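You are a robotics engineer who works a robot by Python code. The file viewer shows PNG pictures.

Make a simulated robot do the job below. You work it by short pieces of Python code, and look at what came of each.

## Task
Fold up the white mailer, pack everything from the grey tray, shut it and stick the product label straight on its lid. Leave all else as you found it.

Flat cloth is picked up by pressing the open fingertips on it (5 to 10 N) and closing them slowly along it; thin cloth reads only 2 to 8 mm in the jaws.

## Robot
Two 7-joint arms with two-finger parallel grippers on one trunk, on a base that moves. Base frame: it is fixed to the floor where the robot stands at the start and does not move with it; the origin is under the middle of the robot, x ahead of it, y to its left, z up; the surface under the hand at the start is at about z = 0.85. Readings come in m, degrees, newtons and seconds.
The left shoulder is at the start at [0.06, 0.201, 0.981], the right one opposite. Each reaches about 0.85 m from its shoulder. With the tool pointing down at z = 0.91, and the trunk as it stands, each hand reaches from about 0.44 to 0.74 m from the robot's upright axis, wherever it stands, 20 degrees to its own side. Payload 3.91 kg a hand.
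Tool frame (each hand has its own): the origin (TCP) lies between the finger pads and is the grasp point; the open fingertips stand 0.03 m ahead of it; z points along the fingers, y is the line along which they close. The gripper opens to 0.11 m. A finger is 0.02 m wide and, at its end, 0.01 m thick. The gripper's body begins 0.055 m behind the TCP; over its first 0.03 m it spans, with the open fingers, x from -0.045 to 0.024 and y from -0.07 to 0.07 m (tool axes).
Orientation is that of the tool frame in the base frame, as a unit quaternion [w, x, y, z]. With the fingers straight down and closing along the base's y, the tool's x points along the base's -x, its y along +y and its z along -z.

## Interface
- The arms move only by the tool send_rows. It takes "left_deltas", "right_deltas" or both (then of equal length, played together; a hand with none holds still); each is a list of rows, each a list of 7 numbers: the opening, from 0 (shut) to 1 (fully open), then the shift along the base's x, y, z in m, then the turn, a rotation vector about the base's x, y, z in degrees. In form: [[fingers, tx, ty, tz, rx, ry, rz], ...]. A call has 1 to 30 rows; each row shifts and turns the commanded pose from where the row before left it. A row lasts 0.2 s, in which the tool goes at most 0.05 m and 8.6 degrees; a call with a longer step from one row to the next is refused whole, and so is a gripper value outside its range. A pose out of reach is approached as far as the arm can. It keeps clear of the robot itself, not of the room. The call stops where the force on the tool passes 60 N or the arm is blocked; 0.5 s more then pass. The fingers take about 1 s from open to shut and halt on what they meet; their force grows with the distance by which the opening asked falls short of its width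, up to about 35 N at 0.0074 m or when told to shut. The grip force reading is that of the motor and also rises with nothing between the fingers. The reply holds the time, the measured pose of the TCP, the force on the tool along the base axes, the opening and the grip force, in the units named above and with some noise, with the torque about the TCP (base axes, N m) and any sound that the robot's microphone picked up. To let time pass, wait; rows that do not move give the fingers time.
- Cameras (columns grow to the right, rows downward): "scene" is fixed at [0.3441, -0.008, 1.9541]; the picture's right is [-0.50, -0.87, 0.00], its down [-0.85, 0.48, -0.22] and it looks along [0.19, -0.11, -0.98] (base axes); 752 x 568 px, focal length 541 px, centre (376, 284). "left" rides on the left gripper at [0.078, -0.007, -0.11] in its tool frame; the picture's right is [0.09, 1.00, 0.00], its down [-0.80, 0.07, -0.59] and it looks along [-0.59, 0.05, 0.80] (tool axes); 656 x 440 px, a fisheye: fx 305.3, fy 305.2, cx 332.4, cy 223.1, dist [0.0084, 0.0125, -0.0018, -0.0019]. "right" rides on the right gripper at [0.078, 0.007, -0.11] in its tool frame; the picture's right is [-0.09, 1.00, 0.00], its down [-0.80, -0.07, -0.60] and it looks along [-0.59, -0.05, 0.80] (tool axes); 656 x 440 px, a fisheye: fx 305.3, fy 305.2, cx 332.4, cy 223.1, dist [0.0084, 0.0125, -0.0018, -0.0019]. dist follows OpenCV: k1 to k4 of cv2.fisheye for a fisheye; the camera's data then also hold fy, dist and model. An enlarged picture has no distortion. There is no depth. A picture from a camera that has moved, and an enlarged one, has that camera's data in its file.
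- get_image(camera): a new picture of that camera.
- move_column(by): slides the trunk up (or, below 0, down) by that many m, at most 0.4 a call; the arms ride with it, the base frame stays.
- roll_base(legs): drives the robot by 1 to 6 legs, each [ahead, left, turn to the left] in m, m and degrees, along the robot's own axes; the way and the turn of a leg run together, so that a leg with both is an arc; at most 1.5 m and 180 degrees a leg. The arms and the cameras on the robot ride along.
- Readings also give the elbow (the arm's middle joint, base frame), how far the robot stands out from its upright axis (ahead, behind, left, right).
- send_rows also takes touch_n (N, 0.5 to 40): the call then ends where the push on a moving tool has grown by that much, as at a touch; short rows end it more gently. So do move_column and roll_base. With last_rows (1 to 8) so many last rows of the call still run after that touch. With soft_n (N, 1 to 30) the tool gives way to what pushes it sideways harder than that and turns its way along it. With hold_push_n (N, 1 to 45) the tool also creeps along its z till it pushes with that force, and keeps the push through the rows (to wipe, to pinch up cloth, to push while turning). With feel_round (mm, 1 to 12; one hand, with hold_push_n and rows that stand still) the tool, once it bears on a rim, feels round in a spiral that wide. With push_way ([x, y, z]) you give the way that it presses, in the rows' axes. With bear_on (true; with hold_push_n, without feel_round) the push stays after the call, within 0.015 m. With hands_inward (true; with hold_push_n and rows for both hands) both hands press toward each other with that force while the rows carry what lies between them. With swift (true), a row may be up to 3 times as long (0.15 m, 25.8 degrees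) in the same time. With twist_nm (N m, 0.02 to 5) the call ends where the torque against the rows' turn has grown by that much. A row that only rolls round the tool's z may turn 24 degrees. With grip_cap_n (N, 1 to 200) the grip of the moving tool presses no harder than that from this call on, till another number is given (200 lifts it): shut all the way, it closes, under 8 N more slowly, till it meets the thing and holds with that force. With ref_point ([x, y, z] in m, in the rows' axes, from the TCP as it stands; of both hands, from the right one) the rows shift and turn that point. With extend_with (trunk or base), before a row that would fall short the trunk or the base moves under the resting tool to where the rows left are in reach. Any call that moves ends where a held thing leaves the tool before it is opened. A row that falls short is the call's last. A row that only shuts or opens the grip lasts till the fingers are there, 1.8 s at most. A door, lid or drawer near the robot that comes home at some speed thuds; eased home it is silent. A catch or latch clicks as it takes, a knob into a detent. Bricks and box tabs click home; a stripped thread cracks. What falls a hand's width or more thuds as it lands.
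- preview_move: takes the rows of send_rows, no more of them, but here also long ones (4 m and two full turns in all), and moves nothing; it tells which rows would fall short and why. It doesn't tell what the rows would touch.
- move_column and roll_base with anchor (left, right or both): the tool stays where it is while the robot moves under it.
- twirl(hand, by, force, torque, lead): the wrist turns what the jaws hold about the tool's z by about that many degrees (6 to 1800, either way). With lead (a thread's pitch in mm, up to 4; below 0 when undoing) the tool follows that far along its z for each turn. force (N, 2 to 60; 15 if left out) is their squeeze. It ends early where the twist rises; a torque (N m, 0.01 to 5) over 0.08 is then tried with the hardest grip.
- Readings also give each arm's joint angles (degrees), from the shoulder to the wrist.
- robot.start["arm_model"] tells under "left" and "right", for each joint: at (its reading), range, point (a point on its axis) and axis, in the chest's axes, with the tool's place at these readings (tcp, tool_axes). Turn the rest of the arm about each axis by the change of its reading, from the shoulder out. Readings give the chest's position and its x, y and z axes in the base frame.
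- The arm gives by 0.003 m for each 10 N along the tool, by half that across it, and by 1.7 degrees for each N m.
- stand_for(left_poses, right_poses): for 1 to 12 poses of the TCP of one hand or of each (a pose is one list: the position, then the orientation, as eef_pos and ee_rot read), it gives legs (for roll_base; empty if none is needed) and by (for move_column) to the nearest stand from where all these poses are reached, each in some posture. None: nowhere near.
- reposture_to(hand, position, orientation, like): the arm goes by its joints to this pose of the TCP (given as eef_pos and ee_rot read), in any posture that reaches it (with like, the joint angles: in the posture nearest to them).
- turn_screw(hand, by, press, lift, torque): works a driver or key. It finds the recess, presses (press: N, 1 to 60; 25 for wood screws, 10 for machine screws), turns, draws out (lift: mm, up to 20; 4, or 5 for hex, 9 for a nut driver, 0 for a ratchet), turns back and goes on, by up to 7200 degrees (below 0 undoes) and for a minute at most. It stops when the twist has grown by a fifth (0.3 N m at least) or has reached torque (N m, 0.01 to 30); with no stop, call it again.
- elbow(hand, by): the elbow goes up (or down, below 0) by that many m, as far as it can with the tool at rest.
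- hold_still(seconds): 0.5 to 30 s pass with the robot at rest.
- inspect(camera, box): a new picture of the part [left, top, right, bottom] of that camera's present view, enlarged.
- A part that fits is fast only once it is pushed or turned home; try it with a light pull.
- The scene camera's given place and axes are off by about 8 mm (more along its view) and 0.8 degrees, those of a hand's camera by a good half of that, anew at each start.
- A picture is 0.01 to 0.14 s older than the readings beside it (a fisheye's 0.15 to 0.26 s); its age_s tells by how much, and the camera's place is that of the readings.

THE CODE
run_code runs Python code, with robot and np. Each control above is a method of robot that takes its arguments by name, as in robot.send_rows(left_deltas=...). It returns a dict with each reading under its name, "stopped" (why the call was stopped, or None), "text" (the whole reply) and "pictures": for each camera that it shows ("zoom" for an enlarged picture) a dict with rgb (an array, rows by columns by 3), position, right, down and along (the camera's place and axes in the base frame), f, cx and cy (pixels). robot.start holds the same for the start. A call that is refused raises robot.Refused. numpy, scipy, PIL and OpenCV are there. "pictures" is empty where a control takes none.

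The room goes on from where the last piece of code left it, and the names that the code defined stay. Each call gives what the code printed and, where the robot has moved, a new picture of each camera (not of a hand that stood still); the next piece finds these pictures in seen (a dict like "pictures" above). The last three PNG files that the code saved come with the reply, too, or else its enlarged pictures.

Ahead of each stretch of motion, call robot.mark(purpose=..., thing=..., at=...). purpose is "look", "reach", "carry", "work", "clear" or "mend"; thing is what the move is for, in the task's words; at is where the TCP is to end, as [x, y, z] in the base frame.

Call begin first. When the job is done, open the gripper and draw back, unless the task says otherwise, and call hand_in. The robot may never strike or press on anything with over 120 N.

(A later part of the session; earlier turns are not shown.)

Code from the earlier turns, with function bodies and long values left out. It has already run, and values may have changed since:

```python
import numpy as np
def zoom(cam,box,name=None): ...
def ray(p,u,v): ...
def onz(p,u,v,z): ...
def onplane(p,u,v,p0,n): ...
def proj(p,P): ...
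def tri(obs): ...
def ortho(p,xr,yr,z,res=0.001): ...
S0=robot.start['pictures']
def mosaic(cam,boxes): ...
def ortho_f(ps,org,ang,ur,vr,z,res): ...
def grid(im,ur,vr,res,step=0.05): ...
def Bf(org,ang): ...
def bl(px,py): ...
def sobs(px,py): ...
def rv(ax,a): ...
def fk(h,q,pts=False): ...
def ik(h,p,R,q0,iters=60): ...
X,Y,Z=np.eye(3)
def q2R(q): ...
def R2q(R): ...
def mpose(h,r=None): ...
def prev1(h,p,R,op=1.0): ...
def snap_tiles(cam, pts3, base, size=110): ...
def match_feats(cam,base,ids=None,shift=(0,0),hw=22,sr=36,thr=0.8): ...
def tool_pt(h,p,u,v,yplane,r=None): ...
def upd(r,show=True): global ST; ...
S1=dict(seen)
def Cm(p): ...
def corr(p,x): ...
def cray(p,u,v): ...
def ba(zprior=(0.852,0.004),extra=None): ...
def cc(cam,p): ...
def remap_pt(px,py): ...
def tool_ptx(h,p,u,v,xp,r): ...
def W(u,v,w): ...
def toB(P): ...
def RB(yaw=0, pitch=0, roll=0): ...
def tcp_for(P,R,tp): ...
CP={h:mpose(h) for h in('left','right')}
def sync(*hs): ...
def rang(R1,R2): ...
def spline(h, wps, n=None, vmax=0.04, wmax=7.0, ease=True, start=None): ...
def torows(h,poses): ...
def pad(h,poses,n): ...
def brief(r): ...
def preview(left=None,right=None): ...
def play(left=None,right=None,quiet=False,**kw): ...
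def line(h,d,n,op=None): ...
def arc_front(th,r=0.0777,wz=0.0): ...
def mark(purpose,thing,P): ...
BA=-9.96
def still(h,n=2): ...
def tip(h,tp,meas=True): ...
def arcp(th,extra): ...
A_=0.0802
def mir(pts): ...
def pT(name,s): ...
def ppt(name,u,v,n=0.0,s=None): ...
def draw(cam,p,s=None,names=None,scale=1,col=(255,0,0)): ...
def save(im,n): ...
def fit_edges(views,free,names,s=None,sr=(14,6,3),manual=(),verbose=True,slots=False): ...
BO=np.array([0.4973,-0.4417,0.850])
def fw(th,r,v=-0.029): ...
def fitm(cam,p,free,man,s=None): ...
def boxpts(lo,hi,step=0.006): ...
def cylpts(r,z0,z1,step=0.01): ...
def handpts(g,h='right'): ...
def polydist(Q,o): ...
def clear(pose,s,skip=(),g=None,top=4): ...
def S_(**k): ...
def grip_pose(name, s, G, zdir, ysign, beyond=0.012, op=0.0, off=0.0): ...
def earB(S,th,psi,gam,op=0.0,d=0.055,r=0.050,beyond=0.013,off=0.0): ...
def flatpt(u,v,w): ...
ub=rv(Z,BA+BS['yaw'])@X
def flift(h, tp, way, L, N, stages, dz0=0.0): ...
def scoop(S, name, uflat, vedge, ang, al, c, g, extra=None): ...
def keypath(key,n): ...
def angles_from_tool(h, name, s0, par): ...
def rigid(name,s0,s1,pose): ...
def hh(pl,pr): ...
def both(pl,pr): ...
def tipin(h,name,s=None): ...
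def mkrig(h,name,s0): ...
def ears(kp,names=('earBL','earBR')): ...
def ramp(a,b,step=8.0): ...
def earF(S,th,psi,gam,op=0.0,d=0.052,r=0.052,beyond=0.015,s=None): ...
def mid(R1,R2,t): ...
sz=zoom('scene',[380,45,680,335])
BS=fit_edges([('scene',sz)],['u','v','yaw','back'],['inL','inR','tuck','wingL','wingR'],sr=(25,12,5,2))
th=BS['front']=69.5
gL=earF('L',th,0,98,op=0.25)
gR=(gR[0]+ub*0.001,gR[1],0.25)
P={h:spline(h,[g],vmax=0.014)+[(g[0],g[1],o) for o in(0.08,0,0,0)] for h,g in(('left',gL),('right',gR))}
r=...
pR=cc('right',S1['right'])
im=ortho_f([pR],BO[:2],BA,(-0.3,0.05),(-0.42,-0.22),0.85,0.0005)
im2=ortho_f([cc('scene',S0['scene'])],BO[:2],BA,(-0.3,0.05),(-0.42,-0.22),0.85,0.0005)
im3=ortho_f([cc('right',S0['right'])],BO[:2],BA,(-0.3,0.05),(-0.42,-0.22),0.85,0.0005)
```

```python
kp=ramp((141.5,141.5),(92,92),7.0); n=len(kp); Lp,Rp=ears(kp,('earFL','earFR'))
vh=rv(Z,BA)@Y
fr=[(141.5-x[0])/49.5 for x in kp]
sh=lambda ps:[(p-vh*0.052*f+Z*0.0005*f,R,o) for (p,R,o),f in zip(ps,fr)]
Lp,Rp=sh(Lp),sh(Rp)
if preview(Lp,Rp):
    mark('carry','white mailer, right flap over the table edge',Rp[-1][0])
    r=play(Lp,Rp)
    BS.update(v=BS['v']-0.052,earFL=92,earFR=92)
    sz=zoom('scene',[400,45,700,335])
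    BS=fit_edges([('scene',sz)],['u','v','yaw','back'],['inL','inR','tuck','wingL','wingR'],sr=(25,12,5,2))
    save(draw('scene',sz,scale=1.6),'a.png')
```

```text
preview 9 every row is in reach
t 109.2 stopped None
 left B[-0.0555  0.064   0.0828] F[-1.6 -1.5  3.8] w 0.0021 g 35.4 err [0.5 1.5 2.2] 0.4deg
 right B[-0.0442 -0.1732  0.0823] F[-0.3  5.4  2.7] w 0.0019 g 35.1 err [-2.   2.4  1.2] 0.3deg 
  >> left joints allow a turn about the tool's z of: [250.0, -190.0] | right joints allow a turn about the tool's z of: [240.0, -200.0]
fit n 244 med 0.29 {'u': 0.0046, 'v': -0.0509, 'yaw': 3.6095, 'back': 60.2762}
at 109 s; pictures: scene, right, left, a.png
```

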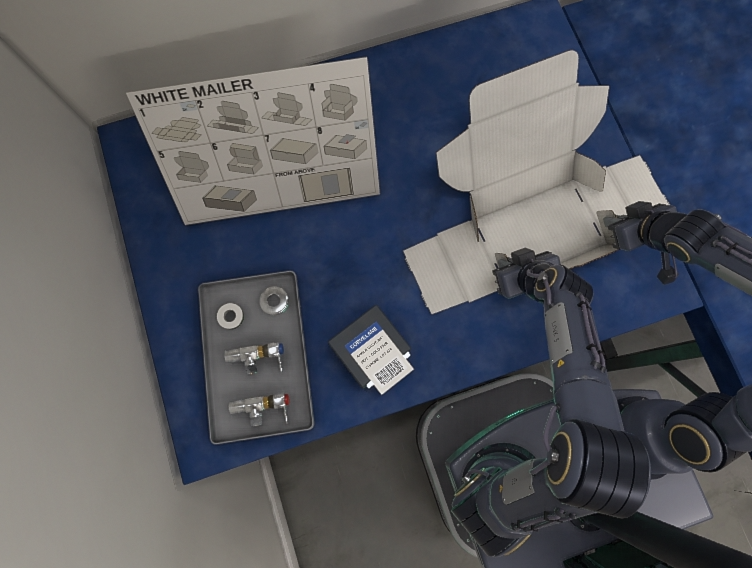

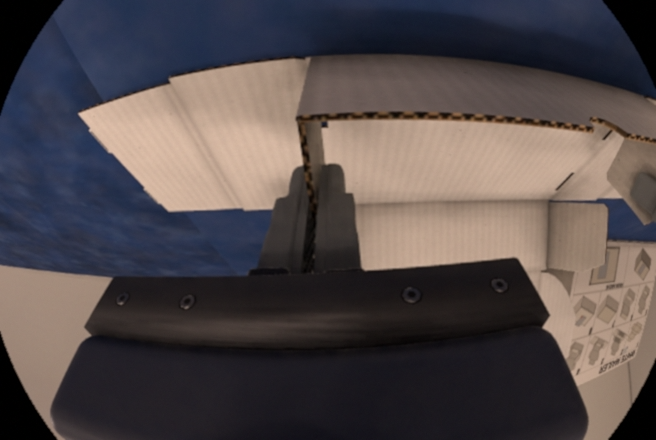

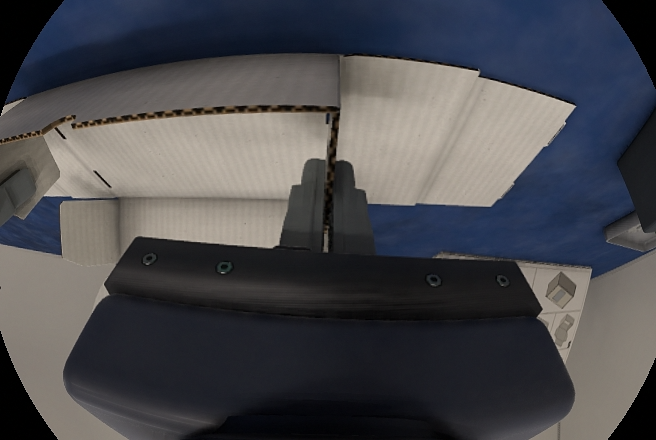

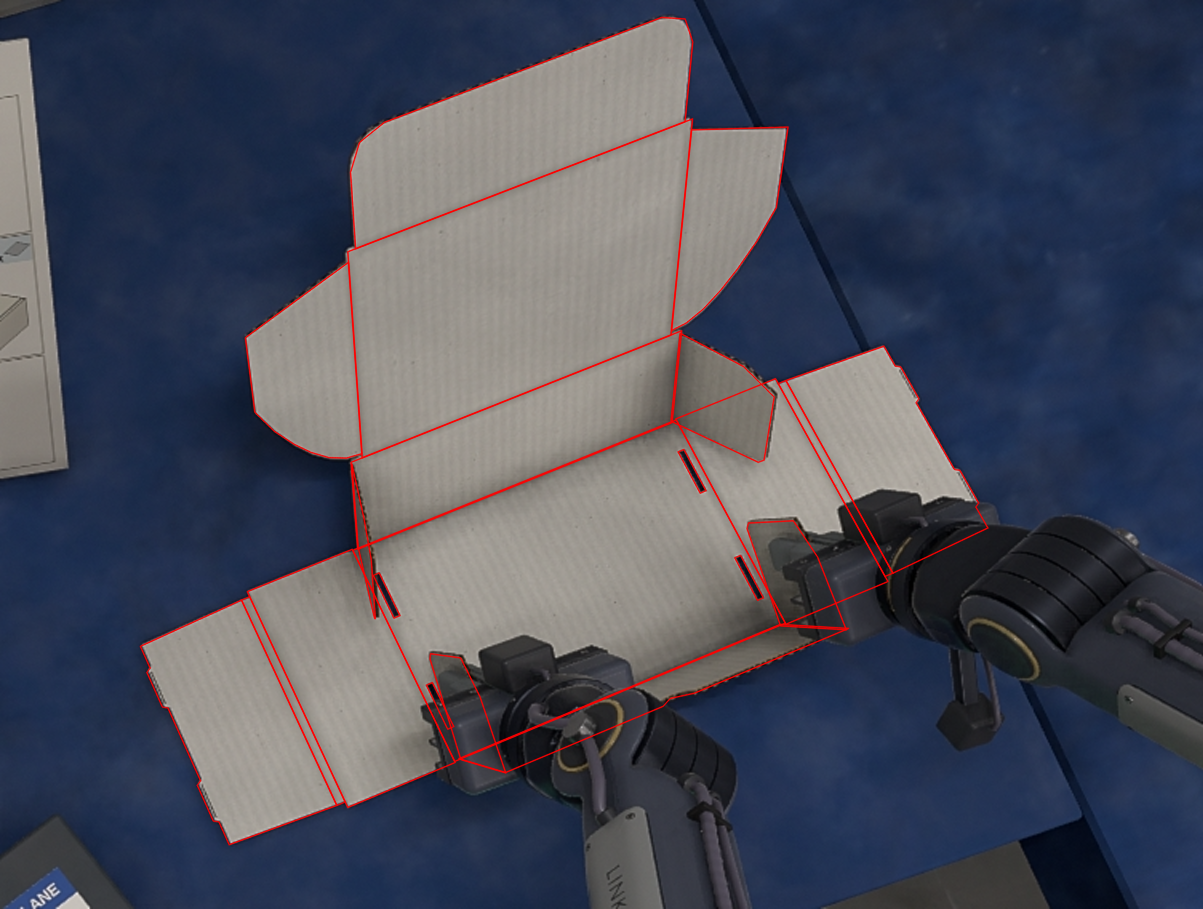

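```python
def Wb(u,v,w,s=None):
    s=s or BS; return W(s['u'],s['v'],0)+rv(Z,BA+s['yaw'])@np.array([u,v,w],float)
def toBb(P,s=None):
    s=s or BS; return (np.asarray(P)-W(s['u'],s['v'],0))@rv(Z,BA+s['yaw'])
def RBb(yaw=0,pitch=0,roll=0): return rv(Z,BS['yaw'])@RB(yaw,pitch,roll)
def flapS(S,phi,beta,**k): return S_(**{'out'+S:phi,'strip'+S:beta/2,'in'+S:beta/2},**k)
def heel(S,phi,beta,s_,al,g=0.0,back=0.0,pitch=0,u=0.0):
    # inner finger's heel on the inner wall's outer face, s_ from its upper crease
    sg=1 if S=='L' else -1; st=flapS(S,phi,beta); eps=phi+beta+al-90
    gap=(0.0764-s_)*np.tan(np.radians(min(60,max(0,-eps))))+back
    Pp=ppt('in'+S,u,sg*(0.2094+s_),-0.0015-gap,st); R=RBb(pitch=pitch,roll=-sg*al)
    return (Pp-R@np.array([0,-sg*(g/2+0.0085),0.027]),R,g/0.11),st
sync(); sE=S_(earFL=74,earFR=74)
pL,RL_=CP['left']; pR_,RR_=CP['right']
gL=(Wb(0,0.045,0.038),RBb(yaw=-90),0.8)
Lw=[(pL-RL_[:,2]*0.05,mid(RL_,gL[1],0.04),0.42),(Wb(-0.035,0.075,0.135),mid(RL_,gL[1],0.55),0.6),(Wb(-0.003,0.047,0.10),mid(RL_,gL[1],0.95),0.8),gL]
g0,_=heel('R',0,0,0.069,45); g0=(g0[0]-Z*0.002,g0[1],0)
vb=rv(Z,BA+BS['yaw'])@Y; ub=rv(Z,BA+BS['yaw'])@X
Rw=[(pR_-RR_[:,2]*0.05,mid(RR_,g0[1],0.04),0.42),(Wb(-0.04,-0.23,0.125),mid(RR_,g0[1],0.45),0.25),(g0[0]-vb*0.02+Z*0.04,mid(RR_,g0[1],0.95),0),(g0[0]-vb*0.013,g0[1],0)]
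P={}
for h,wp in(('left',Lw),('right',Rw)):
    w0=(*CP[h],0.42); P[h]=[w0,w0,w0]+spline(h,wp,start=w0,wmax=8,vmax=0.03,n=18)
for a,b in list(zip(P['left'],P['right']))[2::2]: print('hh',hh(a,b),'L',clear(a,sE,top=2),'R',clear(b,sE,top=2))
K1=np.array([(0,0,0.069,45),(10,5,0.068,45),(25,10,0.064,45),(45,12,0.060,42),(66,13,0.058,35),(89,15,0.058,28)])
for k in K1:
    x,st=heel('R',*k); st.update(earFL=74,earFR=max(74,k[0]),earBR=max(72,k[0])); print(k,toBb(x[0]),clear(x,st,top=3),hh(gL,x))
preview(P['left'],P['right']+[heel('R',*k)[0] for k in K1])
```

```text
hh 116 L fp-earFL -1 fm-earFL 34 R fm-earFR 1 fp-earFR 33
hh 121 L fp-earFL 5 fm-earFL 33 R fm-earFR 3 fp-earFR 34
hh 130 L fp-earFL 13 fm-front 35 R fm-earFR 14 fp-earFR 33
hh 163 L fp-earFL 19 fm-front 38 R fp-earFR 11 fm-earFR 37
hh 206 L fp-earFL 35 fm-front 43 R fp-earFR 42 fm-earFR 75
hh 244 L fm-front 46 fp-earFL 57 R fp-earFR 77 fm-inR 81
hh 280 L fm-front 47 fp-earBL 63 R fm-inR 61 fm-table 64
hh 308 L fm-front 46 fp-back 65 R fm-table 35 fm-inR 37
hh 316 L fm-front 38 fm-base 41 R fm-table 2 fp-table 8
hh 305 L fm-base 5 fp-base 5 R fm-table -24 fp-table -17
[ 0.     0.     0.069 45.   ] [ 0.     -0.3035  0.006 ] fm-table -22 fp-table -15 fp-inR 0 292
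[10.     5.     0.068 45.   ] [ 0.     -0.3005  0.0414] fp-inR -0 fm-inR 8 fm-table 14 279
[25.    10.     0.064 45.   ] [ 0.     -0.2808  0.0849] fp-inR -1 fm-inR 8 fm-table 57 252
[45.   12.    0.06 42.  ] [ 0.     -0.2424  0.1261] fp-inR -1 fm-inR 8 fm-stripR 55 213
[66.    13.     0.058 35.   ] [ 0.     -0.1934  0.1535] fp-inR -1 fm-inR 7 fm-stripR 49 163
[89.    15.     0.058 28.   ] [ 0.     -0.1328  0.1631] fp-inR -1 fm-inR 4 fm-stripR 44 93
preview 27 every row is in reach
at 109 s; pictures: scene
```

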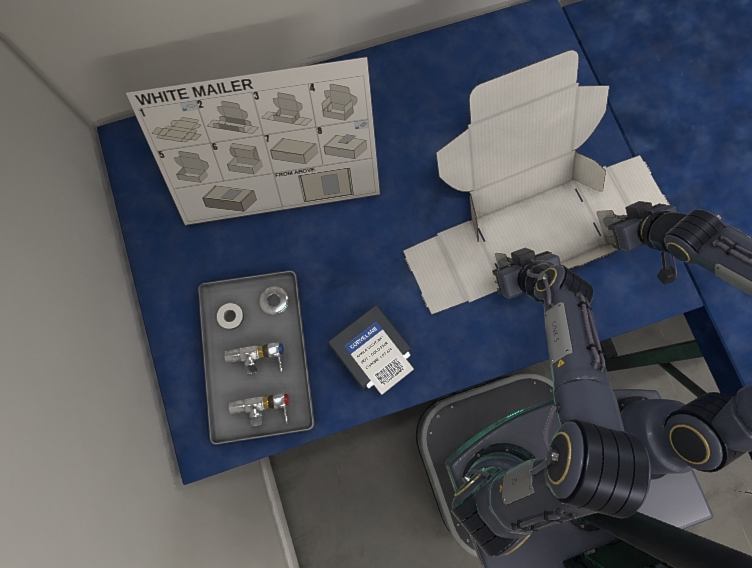

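```python
Lw[0]=(Lw[0][0]+vb*0.006,Lw[0][1],0.48); Rw[0]=(Rw[0][0]-vb*0.008,Rw[0][1],0.48)
Rw[-1]=(Rw[-1][0]+Z*0.012,Rw[-1][1],0)
P={}
for h,wp in(('left',Lw),('right',Rw)):
    w0=(*CP[h],0.48); P[h]=[w0,w0,w0]+spline(h,wp,start=w0,wmax=8,vmax=0.03,n=18)
mark('reach','white mailer, right side wall',Rw[-1][0])
r=play(P['left'],P['right']); BS.update(earFL=74,earFR=74)
sz=zoom('scene',[400,45,700,335])
BS=fit_edges([('scene',sz)],['u','v','yaw','back'],['inL','inR','tuck','wingL','wingR'],sr=(12,5,2))
save(draw('scene',sz,scale=1.6),'a.png'); save(draw('right',robot.get_image(camera='right')['pictures']['right'],scale=2),'c.png')
```

```text
t 115.4 stopped None
 left B[-0.0001 -0.0041  0.0347] F[-0.1  0.4 -0.1] w 0.0871 g 0.0 err [-1.8  1.9 -3.3] 0.3deg
 right B[ 0.0245 -0.3688  0.0161] F[ 0.4  0.5 -1. ] w 0.0000 g 27.0 err [-0.  -2.1  0.1] 0.2deg 
  >> left joints allow a turn about the tool's z of: [140.0, -250.0] | right joints allow a turn about the tool's z of: [220.0, -140.0]
fit n 262 med 0.28 {'u': 0.0046, 'v': -0.0517, 'yaw': 3.415, 'back': 60.0235}
at 115 s; pictures: scene, right, left, a.png, c.png
```

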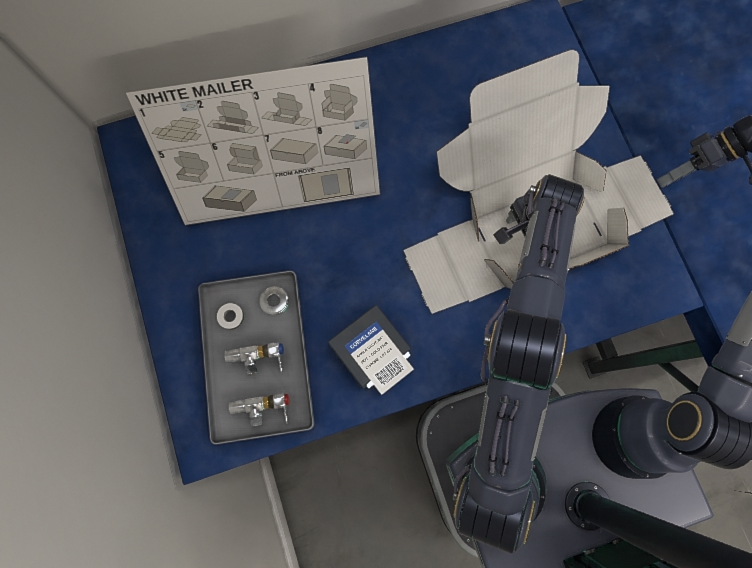

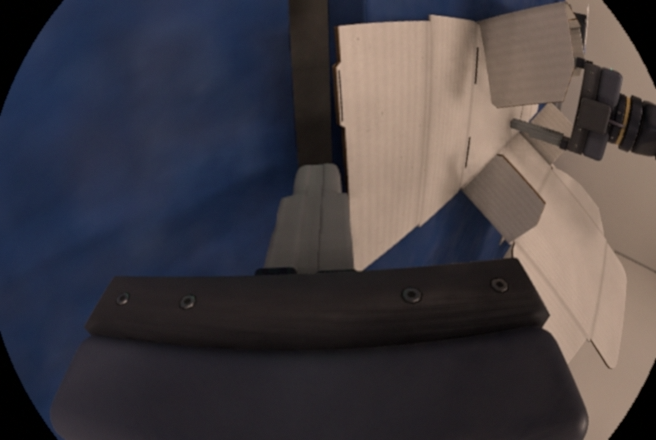

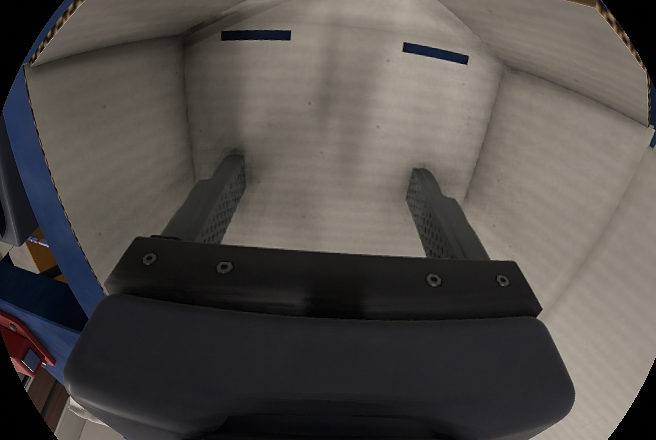

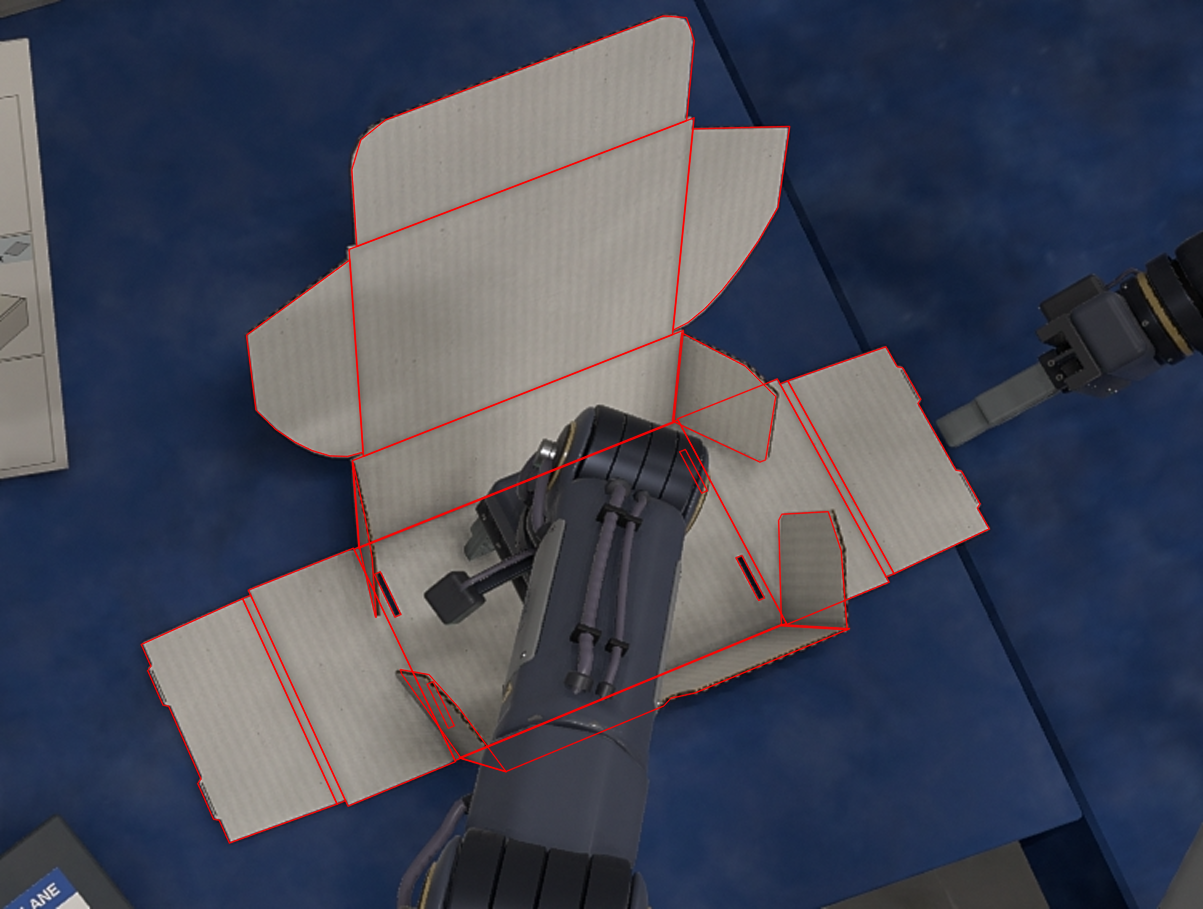

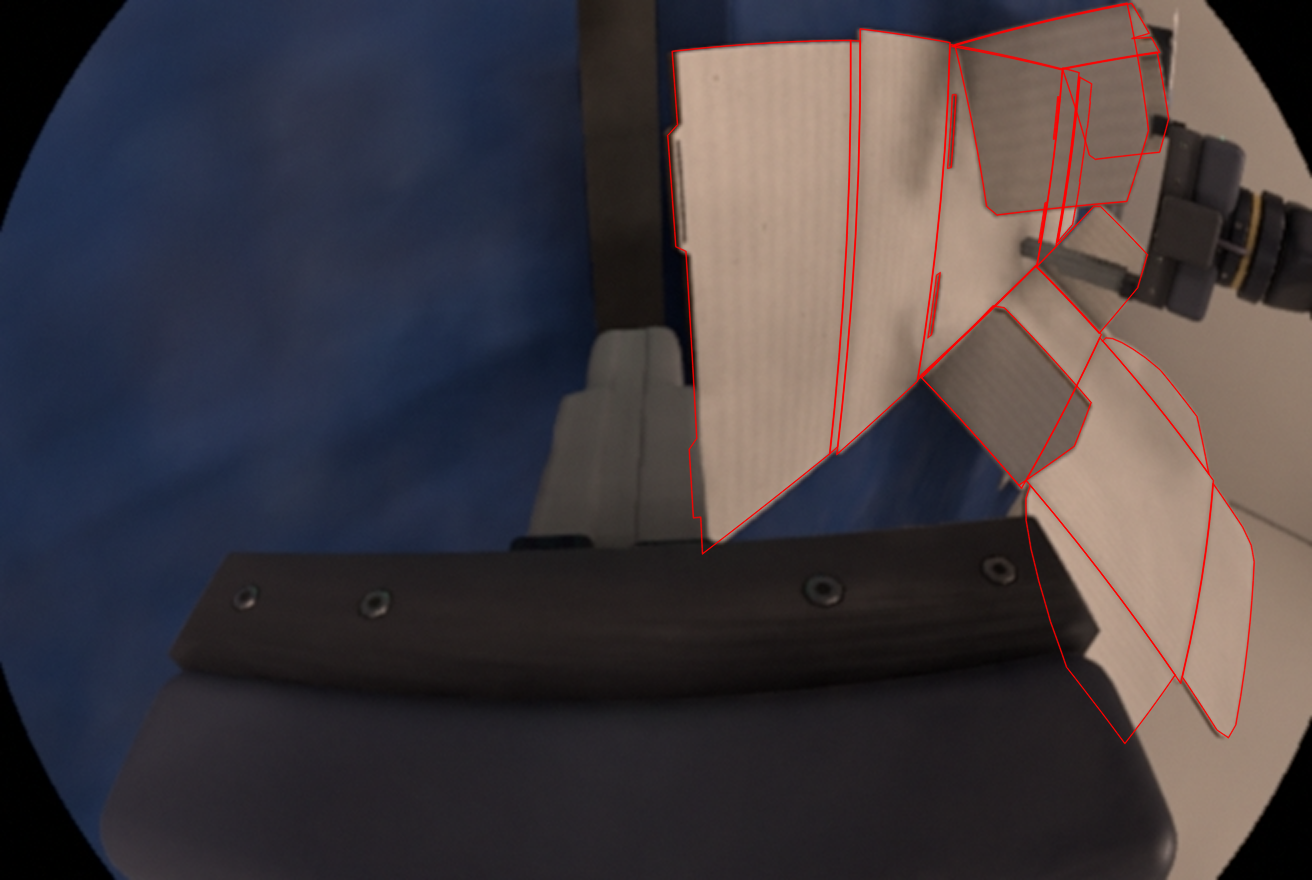

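```python
pr=cc('right',seen['right'])
for px in[(290,20),(297,160)]: print('side table edge',toB(onplane(pr,*px,W(0,-0.3415,0),vh)))
for px in[(328,20),(332,150)]: print('main table lower edge',toB(onplane(pr,*px,W(0,-0.321,0),vh)))
zs=min(toB(onplane(pr,*px,W(0,-0.3415,0),vh))[2] for px in[(290,20),(297,160)])
if zs<-0.027:
    sync()
    g0,_=heel('R',0,0,0.069,45)
    Rp=[(CP['right'][0]-Z*0.005,g0[1],0),(g0[0]-vb*0.009+Z*0.0005,g0[1],0),(g0[0]-vb*0.003,g0[1],0)]
    Lp=line('left',(0,0,-0.006),2)
    mark('work','white mailer, raise the right side wall',heel('R',*K1[-1])[0][0])
    r=play(Lp,Rp)
    kp=keypath(K1,15); Rp=[heel('R',*k)[0] for k in kp]
    if r['left_contact_force'][2]>7 and np.linalg.norm(r['right_contact_force'])<6:
        r=play(right=[g0]+Rp); print(r['right_wrist_torque'])
        st=flapS('R',89,15,earFR=89,earBR=89)
        sz=zoom('scene',[500,110,680,290]); save(draw('scene',sz,s=st,scale=1.6),'a.png'); save(draw('right',robot.get_image(camera='right')['pictures']['right'],s=st,scale=2),'c.png')
```

```text
side table edge [-0.0568 -0.3415 -0.0284]
side table edge [ 0.0204 -0.3415 -0.031 ]
main table lower edge [-0.0564 -0.321  -0.0229]
main table lower edge [ 0.0184 -0.321  -0.0233]
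t 116.5 stopped None
 left B[-0.0001 -0.0054  0.0329] F[-1.3  2.   7.9] w 0.0870 g 0.1 err [ 0.  -1.3  4.2] 0.2deg
 right B[ 0.0234 -0.3563  0.0069] F[0.1 0.5 0.6] w 0.0000 g 27.2 err [0.5 1.3 0.9] 0.4deg 
  >> left joints allow a turn about the tool's z of: [140.0, -250.0] | right joints allow a turn about the tool's z of: [220.0, -140.0]
t 120.0 stopped None
 left B[ 0.     -0.0055  0.0329] F[-0.7  1.8  7.2] w 0.0870 g 0.1 err [ 0.1 -1.4  4.2] 0.2deg
 right B[ 0.0125 -0.1863  0.1646] F[ 1.1 -1.1 -0.6] w 0.0000 g 27.2 err [-0.  -2.1  1.5] 0.4deg 
  >> right joints allow a turn about the tool's z of: [200.0, -200.0]
[-0.01, 0.02, -0.01]
at 120 s; pictures: scene, right, a.png, c.png
```

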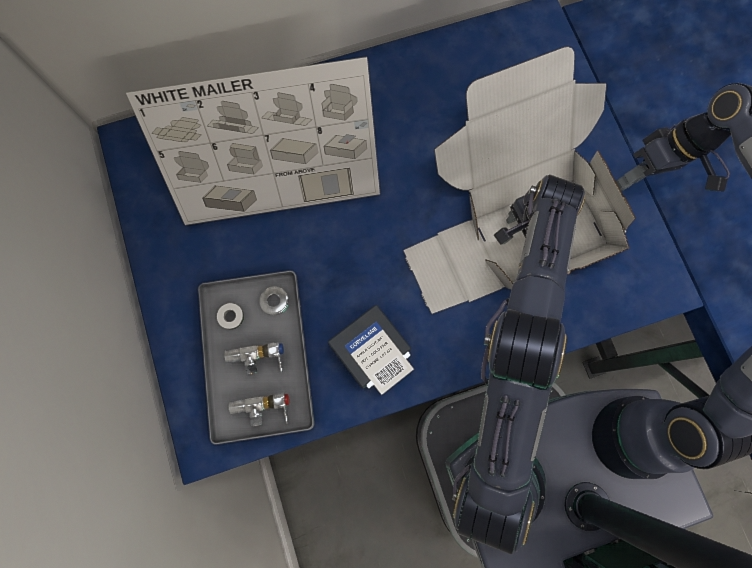

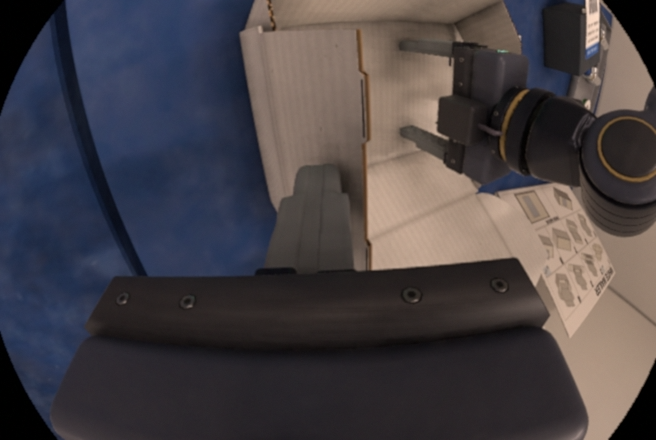

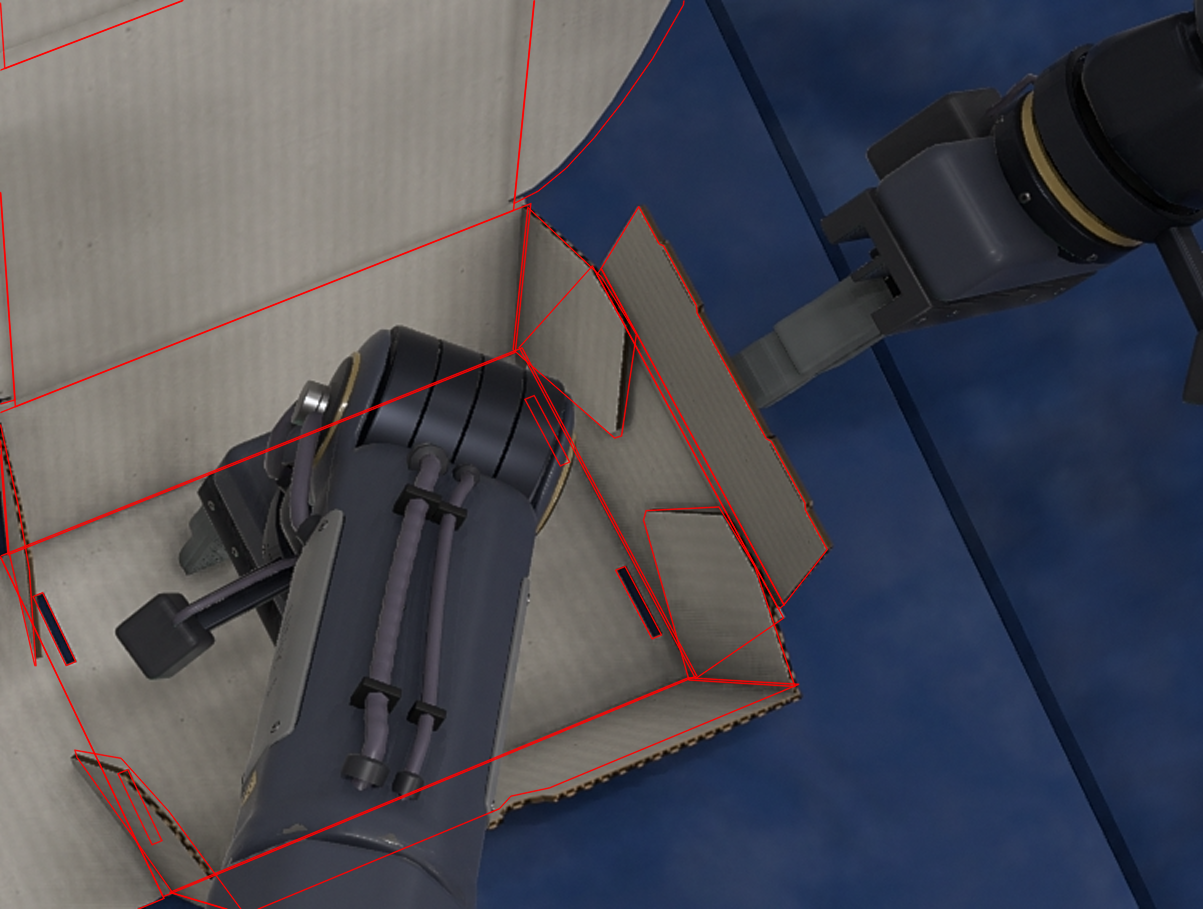

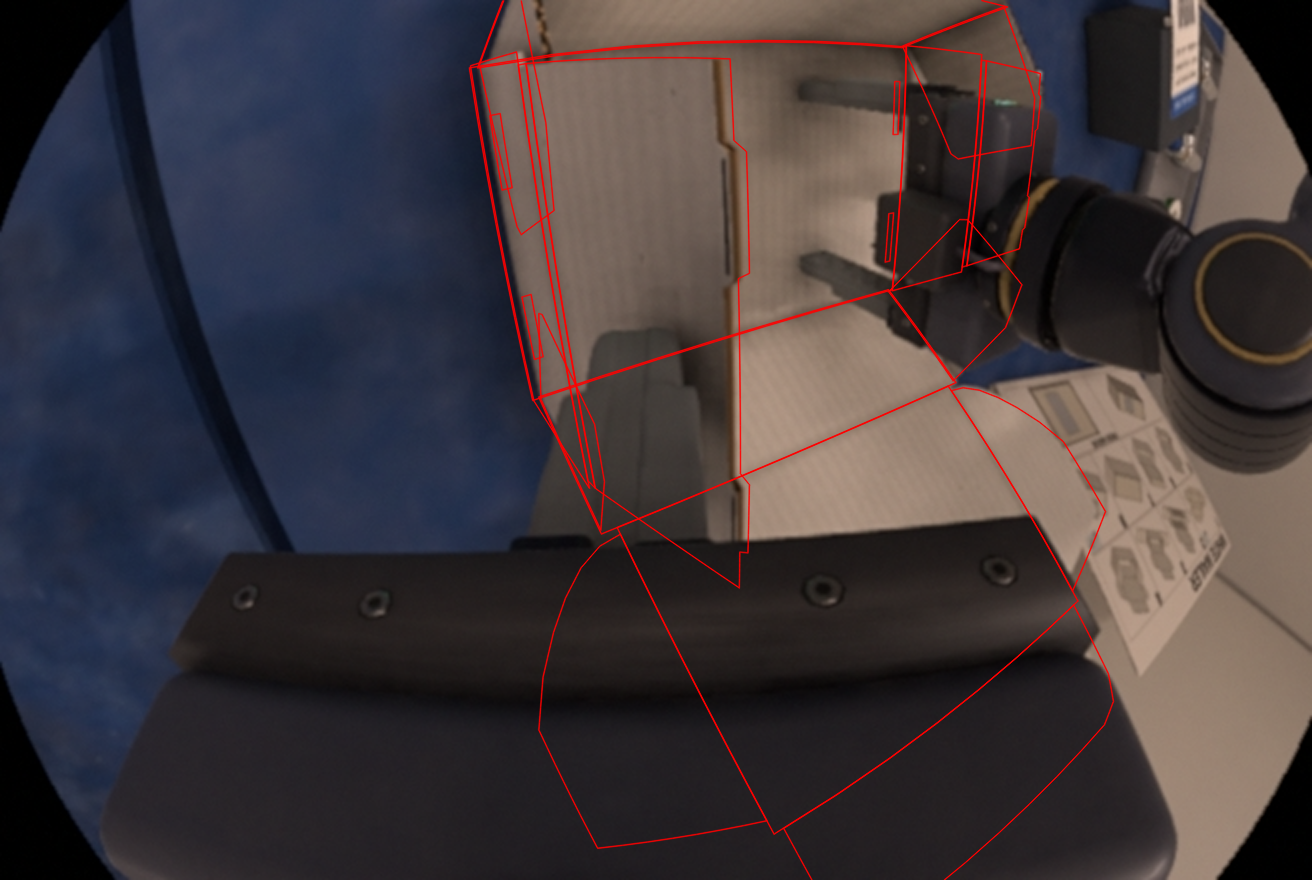

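```python
BS.update(front=66.5,back=58.5,earFL=73,earBL=73)
def eartip(which,s,d=0.069):
    r=0.0723-(d-0.05)*0.49; sg=-1 if which=='F' else 1
    return ppt('ear'+which+'L',sg*(A_+r),0.121+d,0,s)
def twotips(s,dF=0.069,dB=0.069,lift=0.0,inset=0.003):
    a=toBb(eartip('F',s,dF)); b=toBb(eartip('B',s,dB)); m=(a+b)/2
    pit=np.degrees(np.arctan2(b[2]-a[2],b[0]-a[0])); g=np.hypot(b[2]-a[2],b[0]-a[0])-2*inset
    R=RBb(yaw=-90,pitch=pit); return (Wb(*m)-R[:,2]*(0.03+lift),R,g/0.11)
hv=twotips(BS,lift=0.014); print(toBb(hv[0]),hv[2]*0.11,toBb(eartip('F',BS)),toBb(eartip('B',BS)))
Kb=np.array([(89,15,0.058,28),(74,8,0.060,28),(58,3,0.062,28)])
Rp=[heel('R',*k)[0] for k in keypath(Kb,5)]
Rp=[(p-vb*0.0,R,o) for p,R,o in Rp]
Lw=[(Wb(0,0.05,0.09),CP['left'][1],0.8),(Wb(0.003,0.085,0.135),hv[1],hv[2]),hv]
Lp=spline('left',Lw,vmax=0.028)
for a in Lp: print(toBb(a[0]),clear(a,flapS('R',58,3),top=3))
Lp=still('left',4)+Lp
if preview(Lp,Rp):
    mark('reach','white mailer, left ears (to hold front and back walls upright)',hv[0])
    r=play(Lp,Rp)
    sz=zoom('scene',[400,30,700,320]); BS.update(outR=58,stripR=1.5,inR=1.5)
    BS=fit_edges([('scene',sz)],['u','v','yaw','back'],['inL','outL','tuck','wingL','wingR'],sr=(12,5,2))
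    save(draw('scene',sz,scale=1.6),'a.png'); lf=robot.get_image(camera='left')['pictures']['left']; save(draw('left',lf,scale=2),'b.png'); save(draw('right',robot.get_image(camera='right')['pictures']['right'],scale=2),'c.png')
```

```text
[0.0042 0.1412 0.1319] 0.0957386306204295 [-0.0448  0.1412  0.0859] [0.0569 0.1412 0.09  ]
[-0.0016  0.0478  0.039 ] fp-base 6 fm-base 6 fp-table 9
[-0.0009  0.0483  0.0587] fp-base 25 fm-base 26 fp-table 29
[-0.0002  0.0494  0.0815] fm-front 43 fp-back 48 fp-base 48
[0.0005 0.054  0.104 ] fm-front 52 fp-back 58 fp-lid 65
[0.0019 0.0696 0.1269] fm-earFL 56 fp-earBL 58 fm-front 61
[0.0032 0.0884 0.135 ] fm-earFL 41 fp-earBL 43 fm-front 64
[0.0039 0.1099 0.1346] fm-earFL 23 fp-earBL 25 fm-front 65
[0.0042 0.1302 0.1332] fm-earFL 13 fp-earBL 14 fm-front 64
[0.0042 0.1412 0.1319] fm-earFL 12 fp-earBL 12 fm-front 65
preview 13 every row is in reach
t 122.9 stopped None
 left B[0.001  0.0889 0.1362] F[-0.2  0.7  0.2] w 0.0953 g 0.2 err [ 0.6 -0.6  4.3] 0.3deg
 right B[ 0.0198 -0.2723  0.1477] F[0.4 0.1 0. ] w 0.0000 g 27.1 err [2.  0.1 0.6] 0.2deg 
  >> left joints allow a turn about the tool's z of: [130.0, -270.0] | right joints allow a turn about the tool's z of: [210.0, -160.0]
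fit n 233 med 0.4 {'u': 0.0041, 'v': -0.0508, 'yaw': 3.1228, 'back': 56.4498}
at 123 s; pictures: scene, right, left, a.png, b.png, c.png
```

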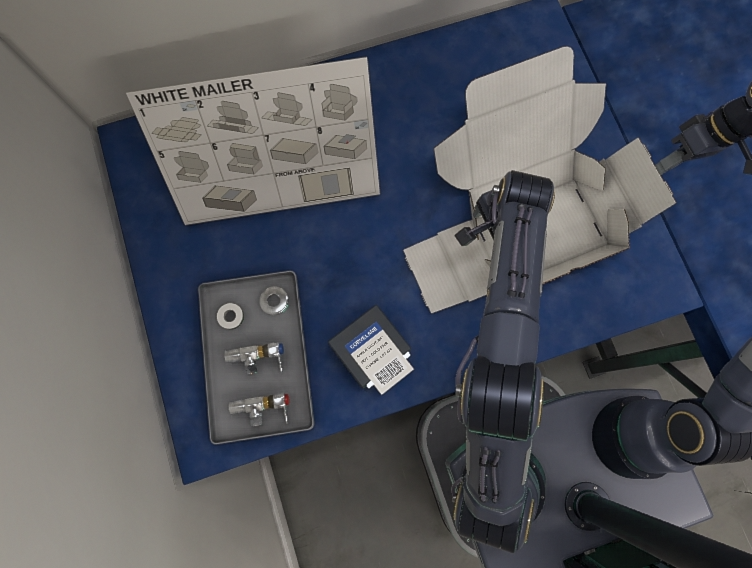

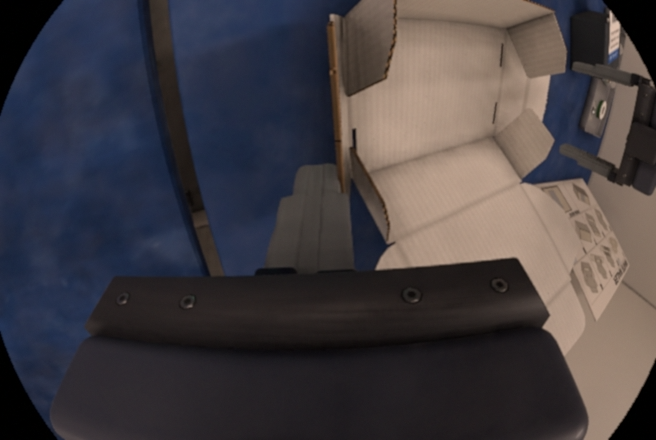

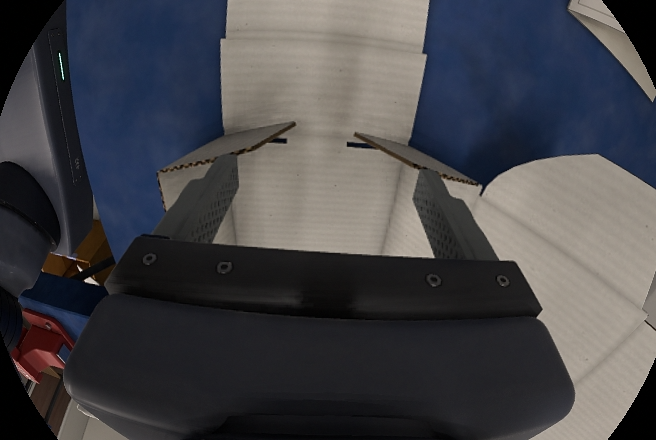

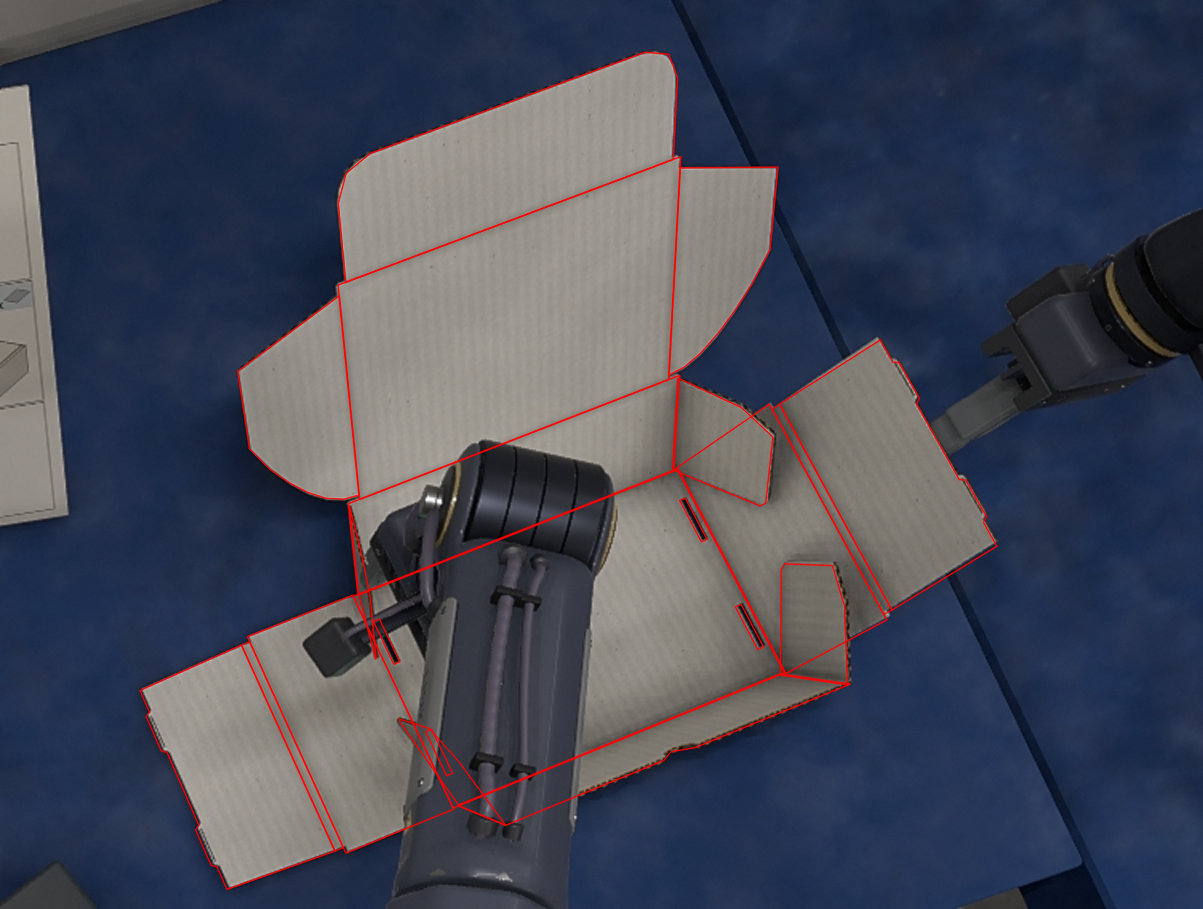

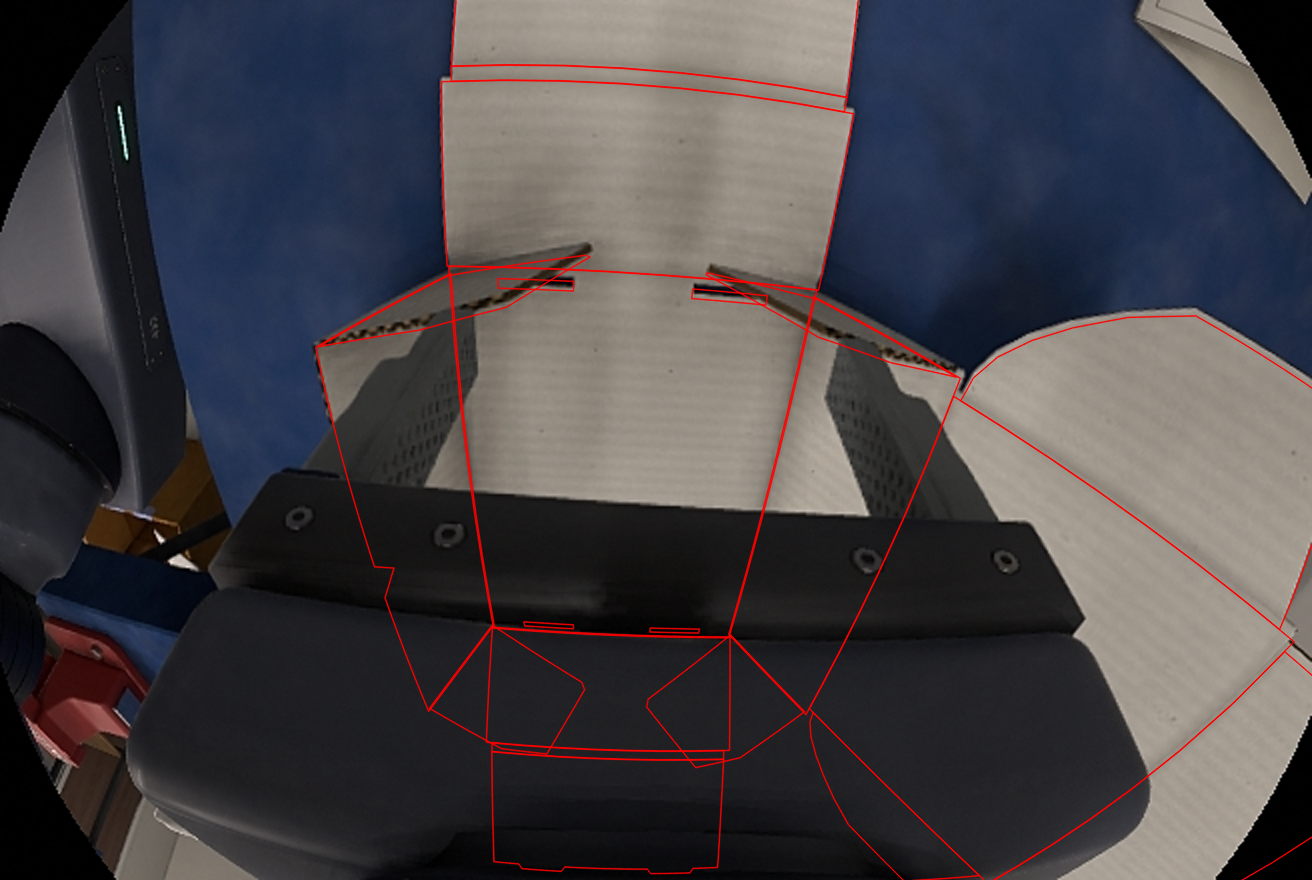

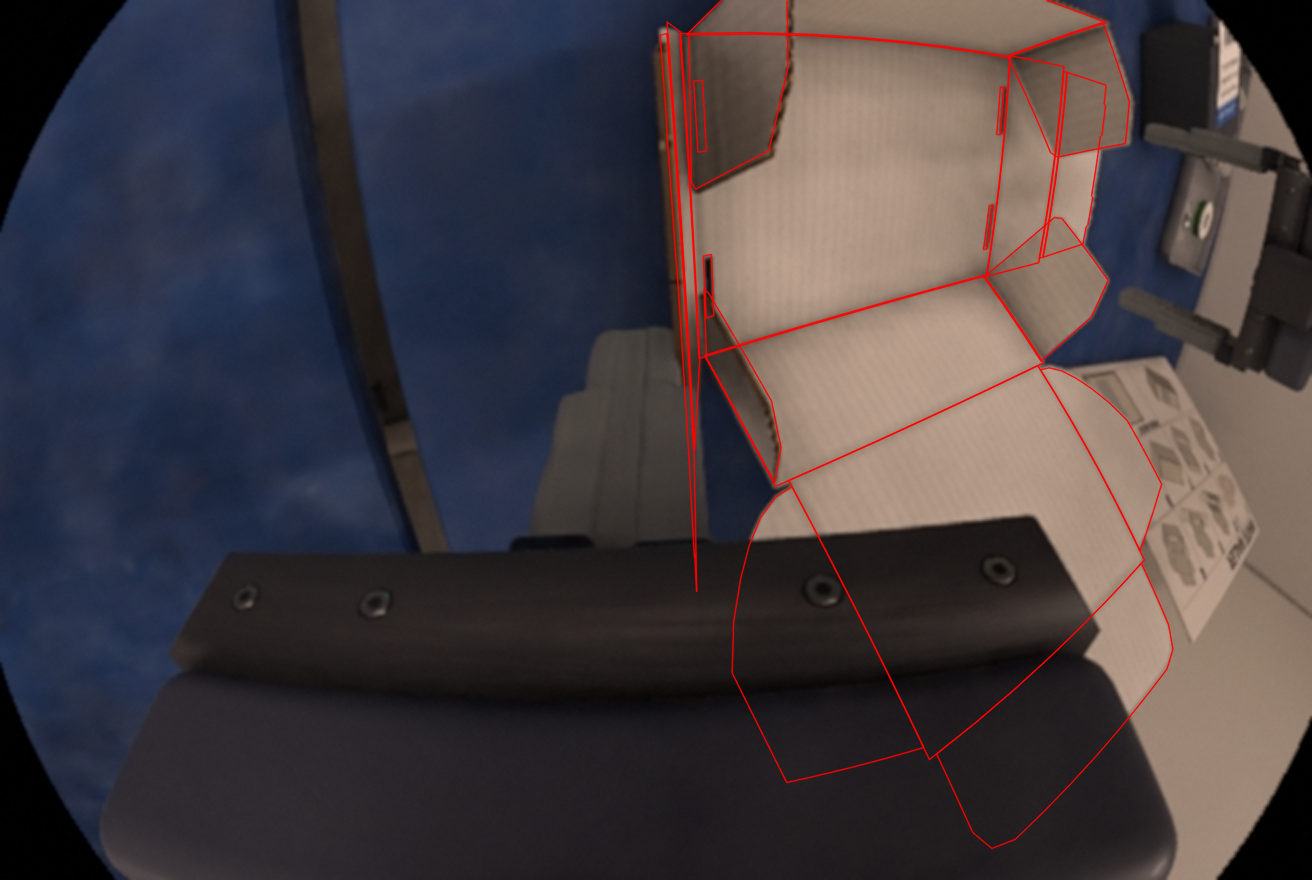

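```python
sync(); BS.update(front=66.5,earFL=70.5,earBL=70.5); b0=BS['back']
def tt(t,lift=None):
    s=S_(front=66.5+24*t,back=b0+(90.5-b0)*t,earFL=70.5+24.5*t,earBL=70.5+24.5*t)
    return twotips(s,0.067,0.067,lift=(-0.0012*(1-t) if lift is None else lift)),s
a=tt(0,0.0)[0]; print(toBb(a[0]),a[2]*0.11, toBb(tt(1)[0][0]),tt(1)[0][2]*0.11)
Lp=[tt(0,l)[0] for l in(0.011,0.005,0.001,-0.0012,-0.0012)]
mark('work','white mailer, hold front and back walls upright',tt(1)[0][0])
r=play(left=Lp); print(r['left_wrist_torque'])
Rp=[heel('R',*k)[0] for k in keypath(np.array([(58,3,0.062,28),(72,5,0.060,26),(84,8,0.059,24),(87,8,0.058,22)]),7)]
Lp=[tt(t)[0] for t in(0.03,0.08,0.15,0.23,0.32,0.41,0.5)]
r=play(Lp+Lp[-1:],Rp+Rp[-1:]); print(r['left_wrist_torque'])
st=dict(tt(0.5)[1],outR=87,stripR=4,inR=4,earFR=87,earBR=87)
sz=zoom('scene',[400,30,700,320]); save(draw('scene',sz,s=st,scale=1.6),'a.png'); lf=robot.get_image(camera='left')['pictures']['left']; save(draw('left',lf,s=st,scale=2),'b.png')
```

```text
[0.0064 0.1434 0.1178] 0.10479443855073318 [0.     0.1152 0.0952] 0.01979852039761746
t 124.0 stopped None
 left B[0.0048 0.0915 0.1176] F[-0.1  2.6  9.8] w 0.1049 g 0.0 err [ 2.1 -1.2  1. ] 0.3deg
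 right B[ 0.0195 -0.272   0.1478] F[-0.3  0.  -0.7] w 0.0000 g 27.3 err [-0.2  0.3  0.1] 0.0deg 
  >> left joints allow a turn about the tool's z of: [130.0, -270.0]
[0.06, 0.08, 0.01]
t 125.9 stopped None
 left B[-0.0015  0.0785  0.1107] F[5. 2. 9.] w 0.0561 g 0.1 err [ 0.  -0.   1.5] 0.2deg
 right B[ 0.0098 -0.1924  0.1646] F[-0.1 -0.5  0.8] w 0.0000 g 26.9 err [-2.1  1.1 -1.8] 0.4deg 
  >> left joints allow a turn about the tool's z of: [140.0, -270.0] | right joints allow a turn about the tool's z of: [200.0, -190.0]
[0.04, 0.1, -0.06]
at 126 s; pictures: scene, right, left, a.png, b.png
```

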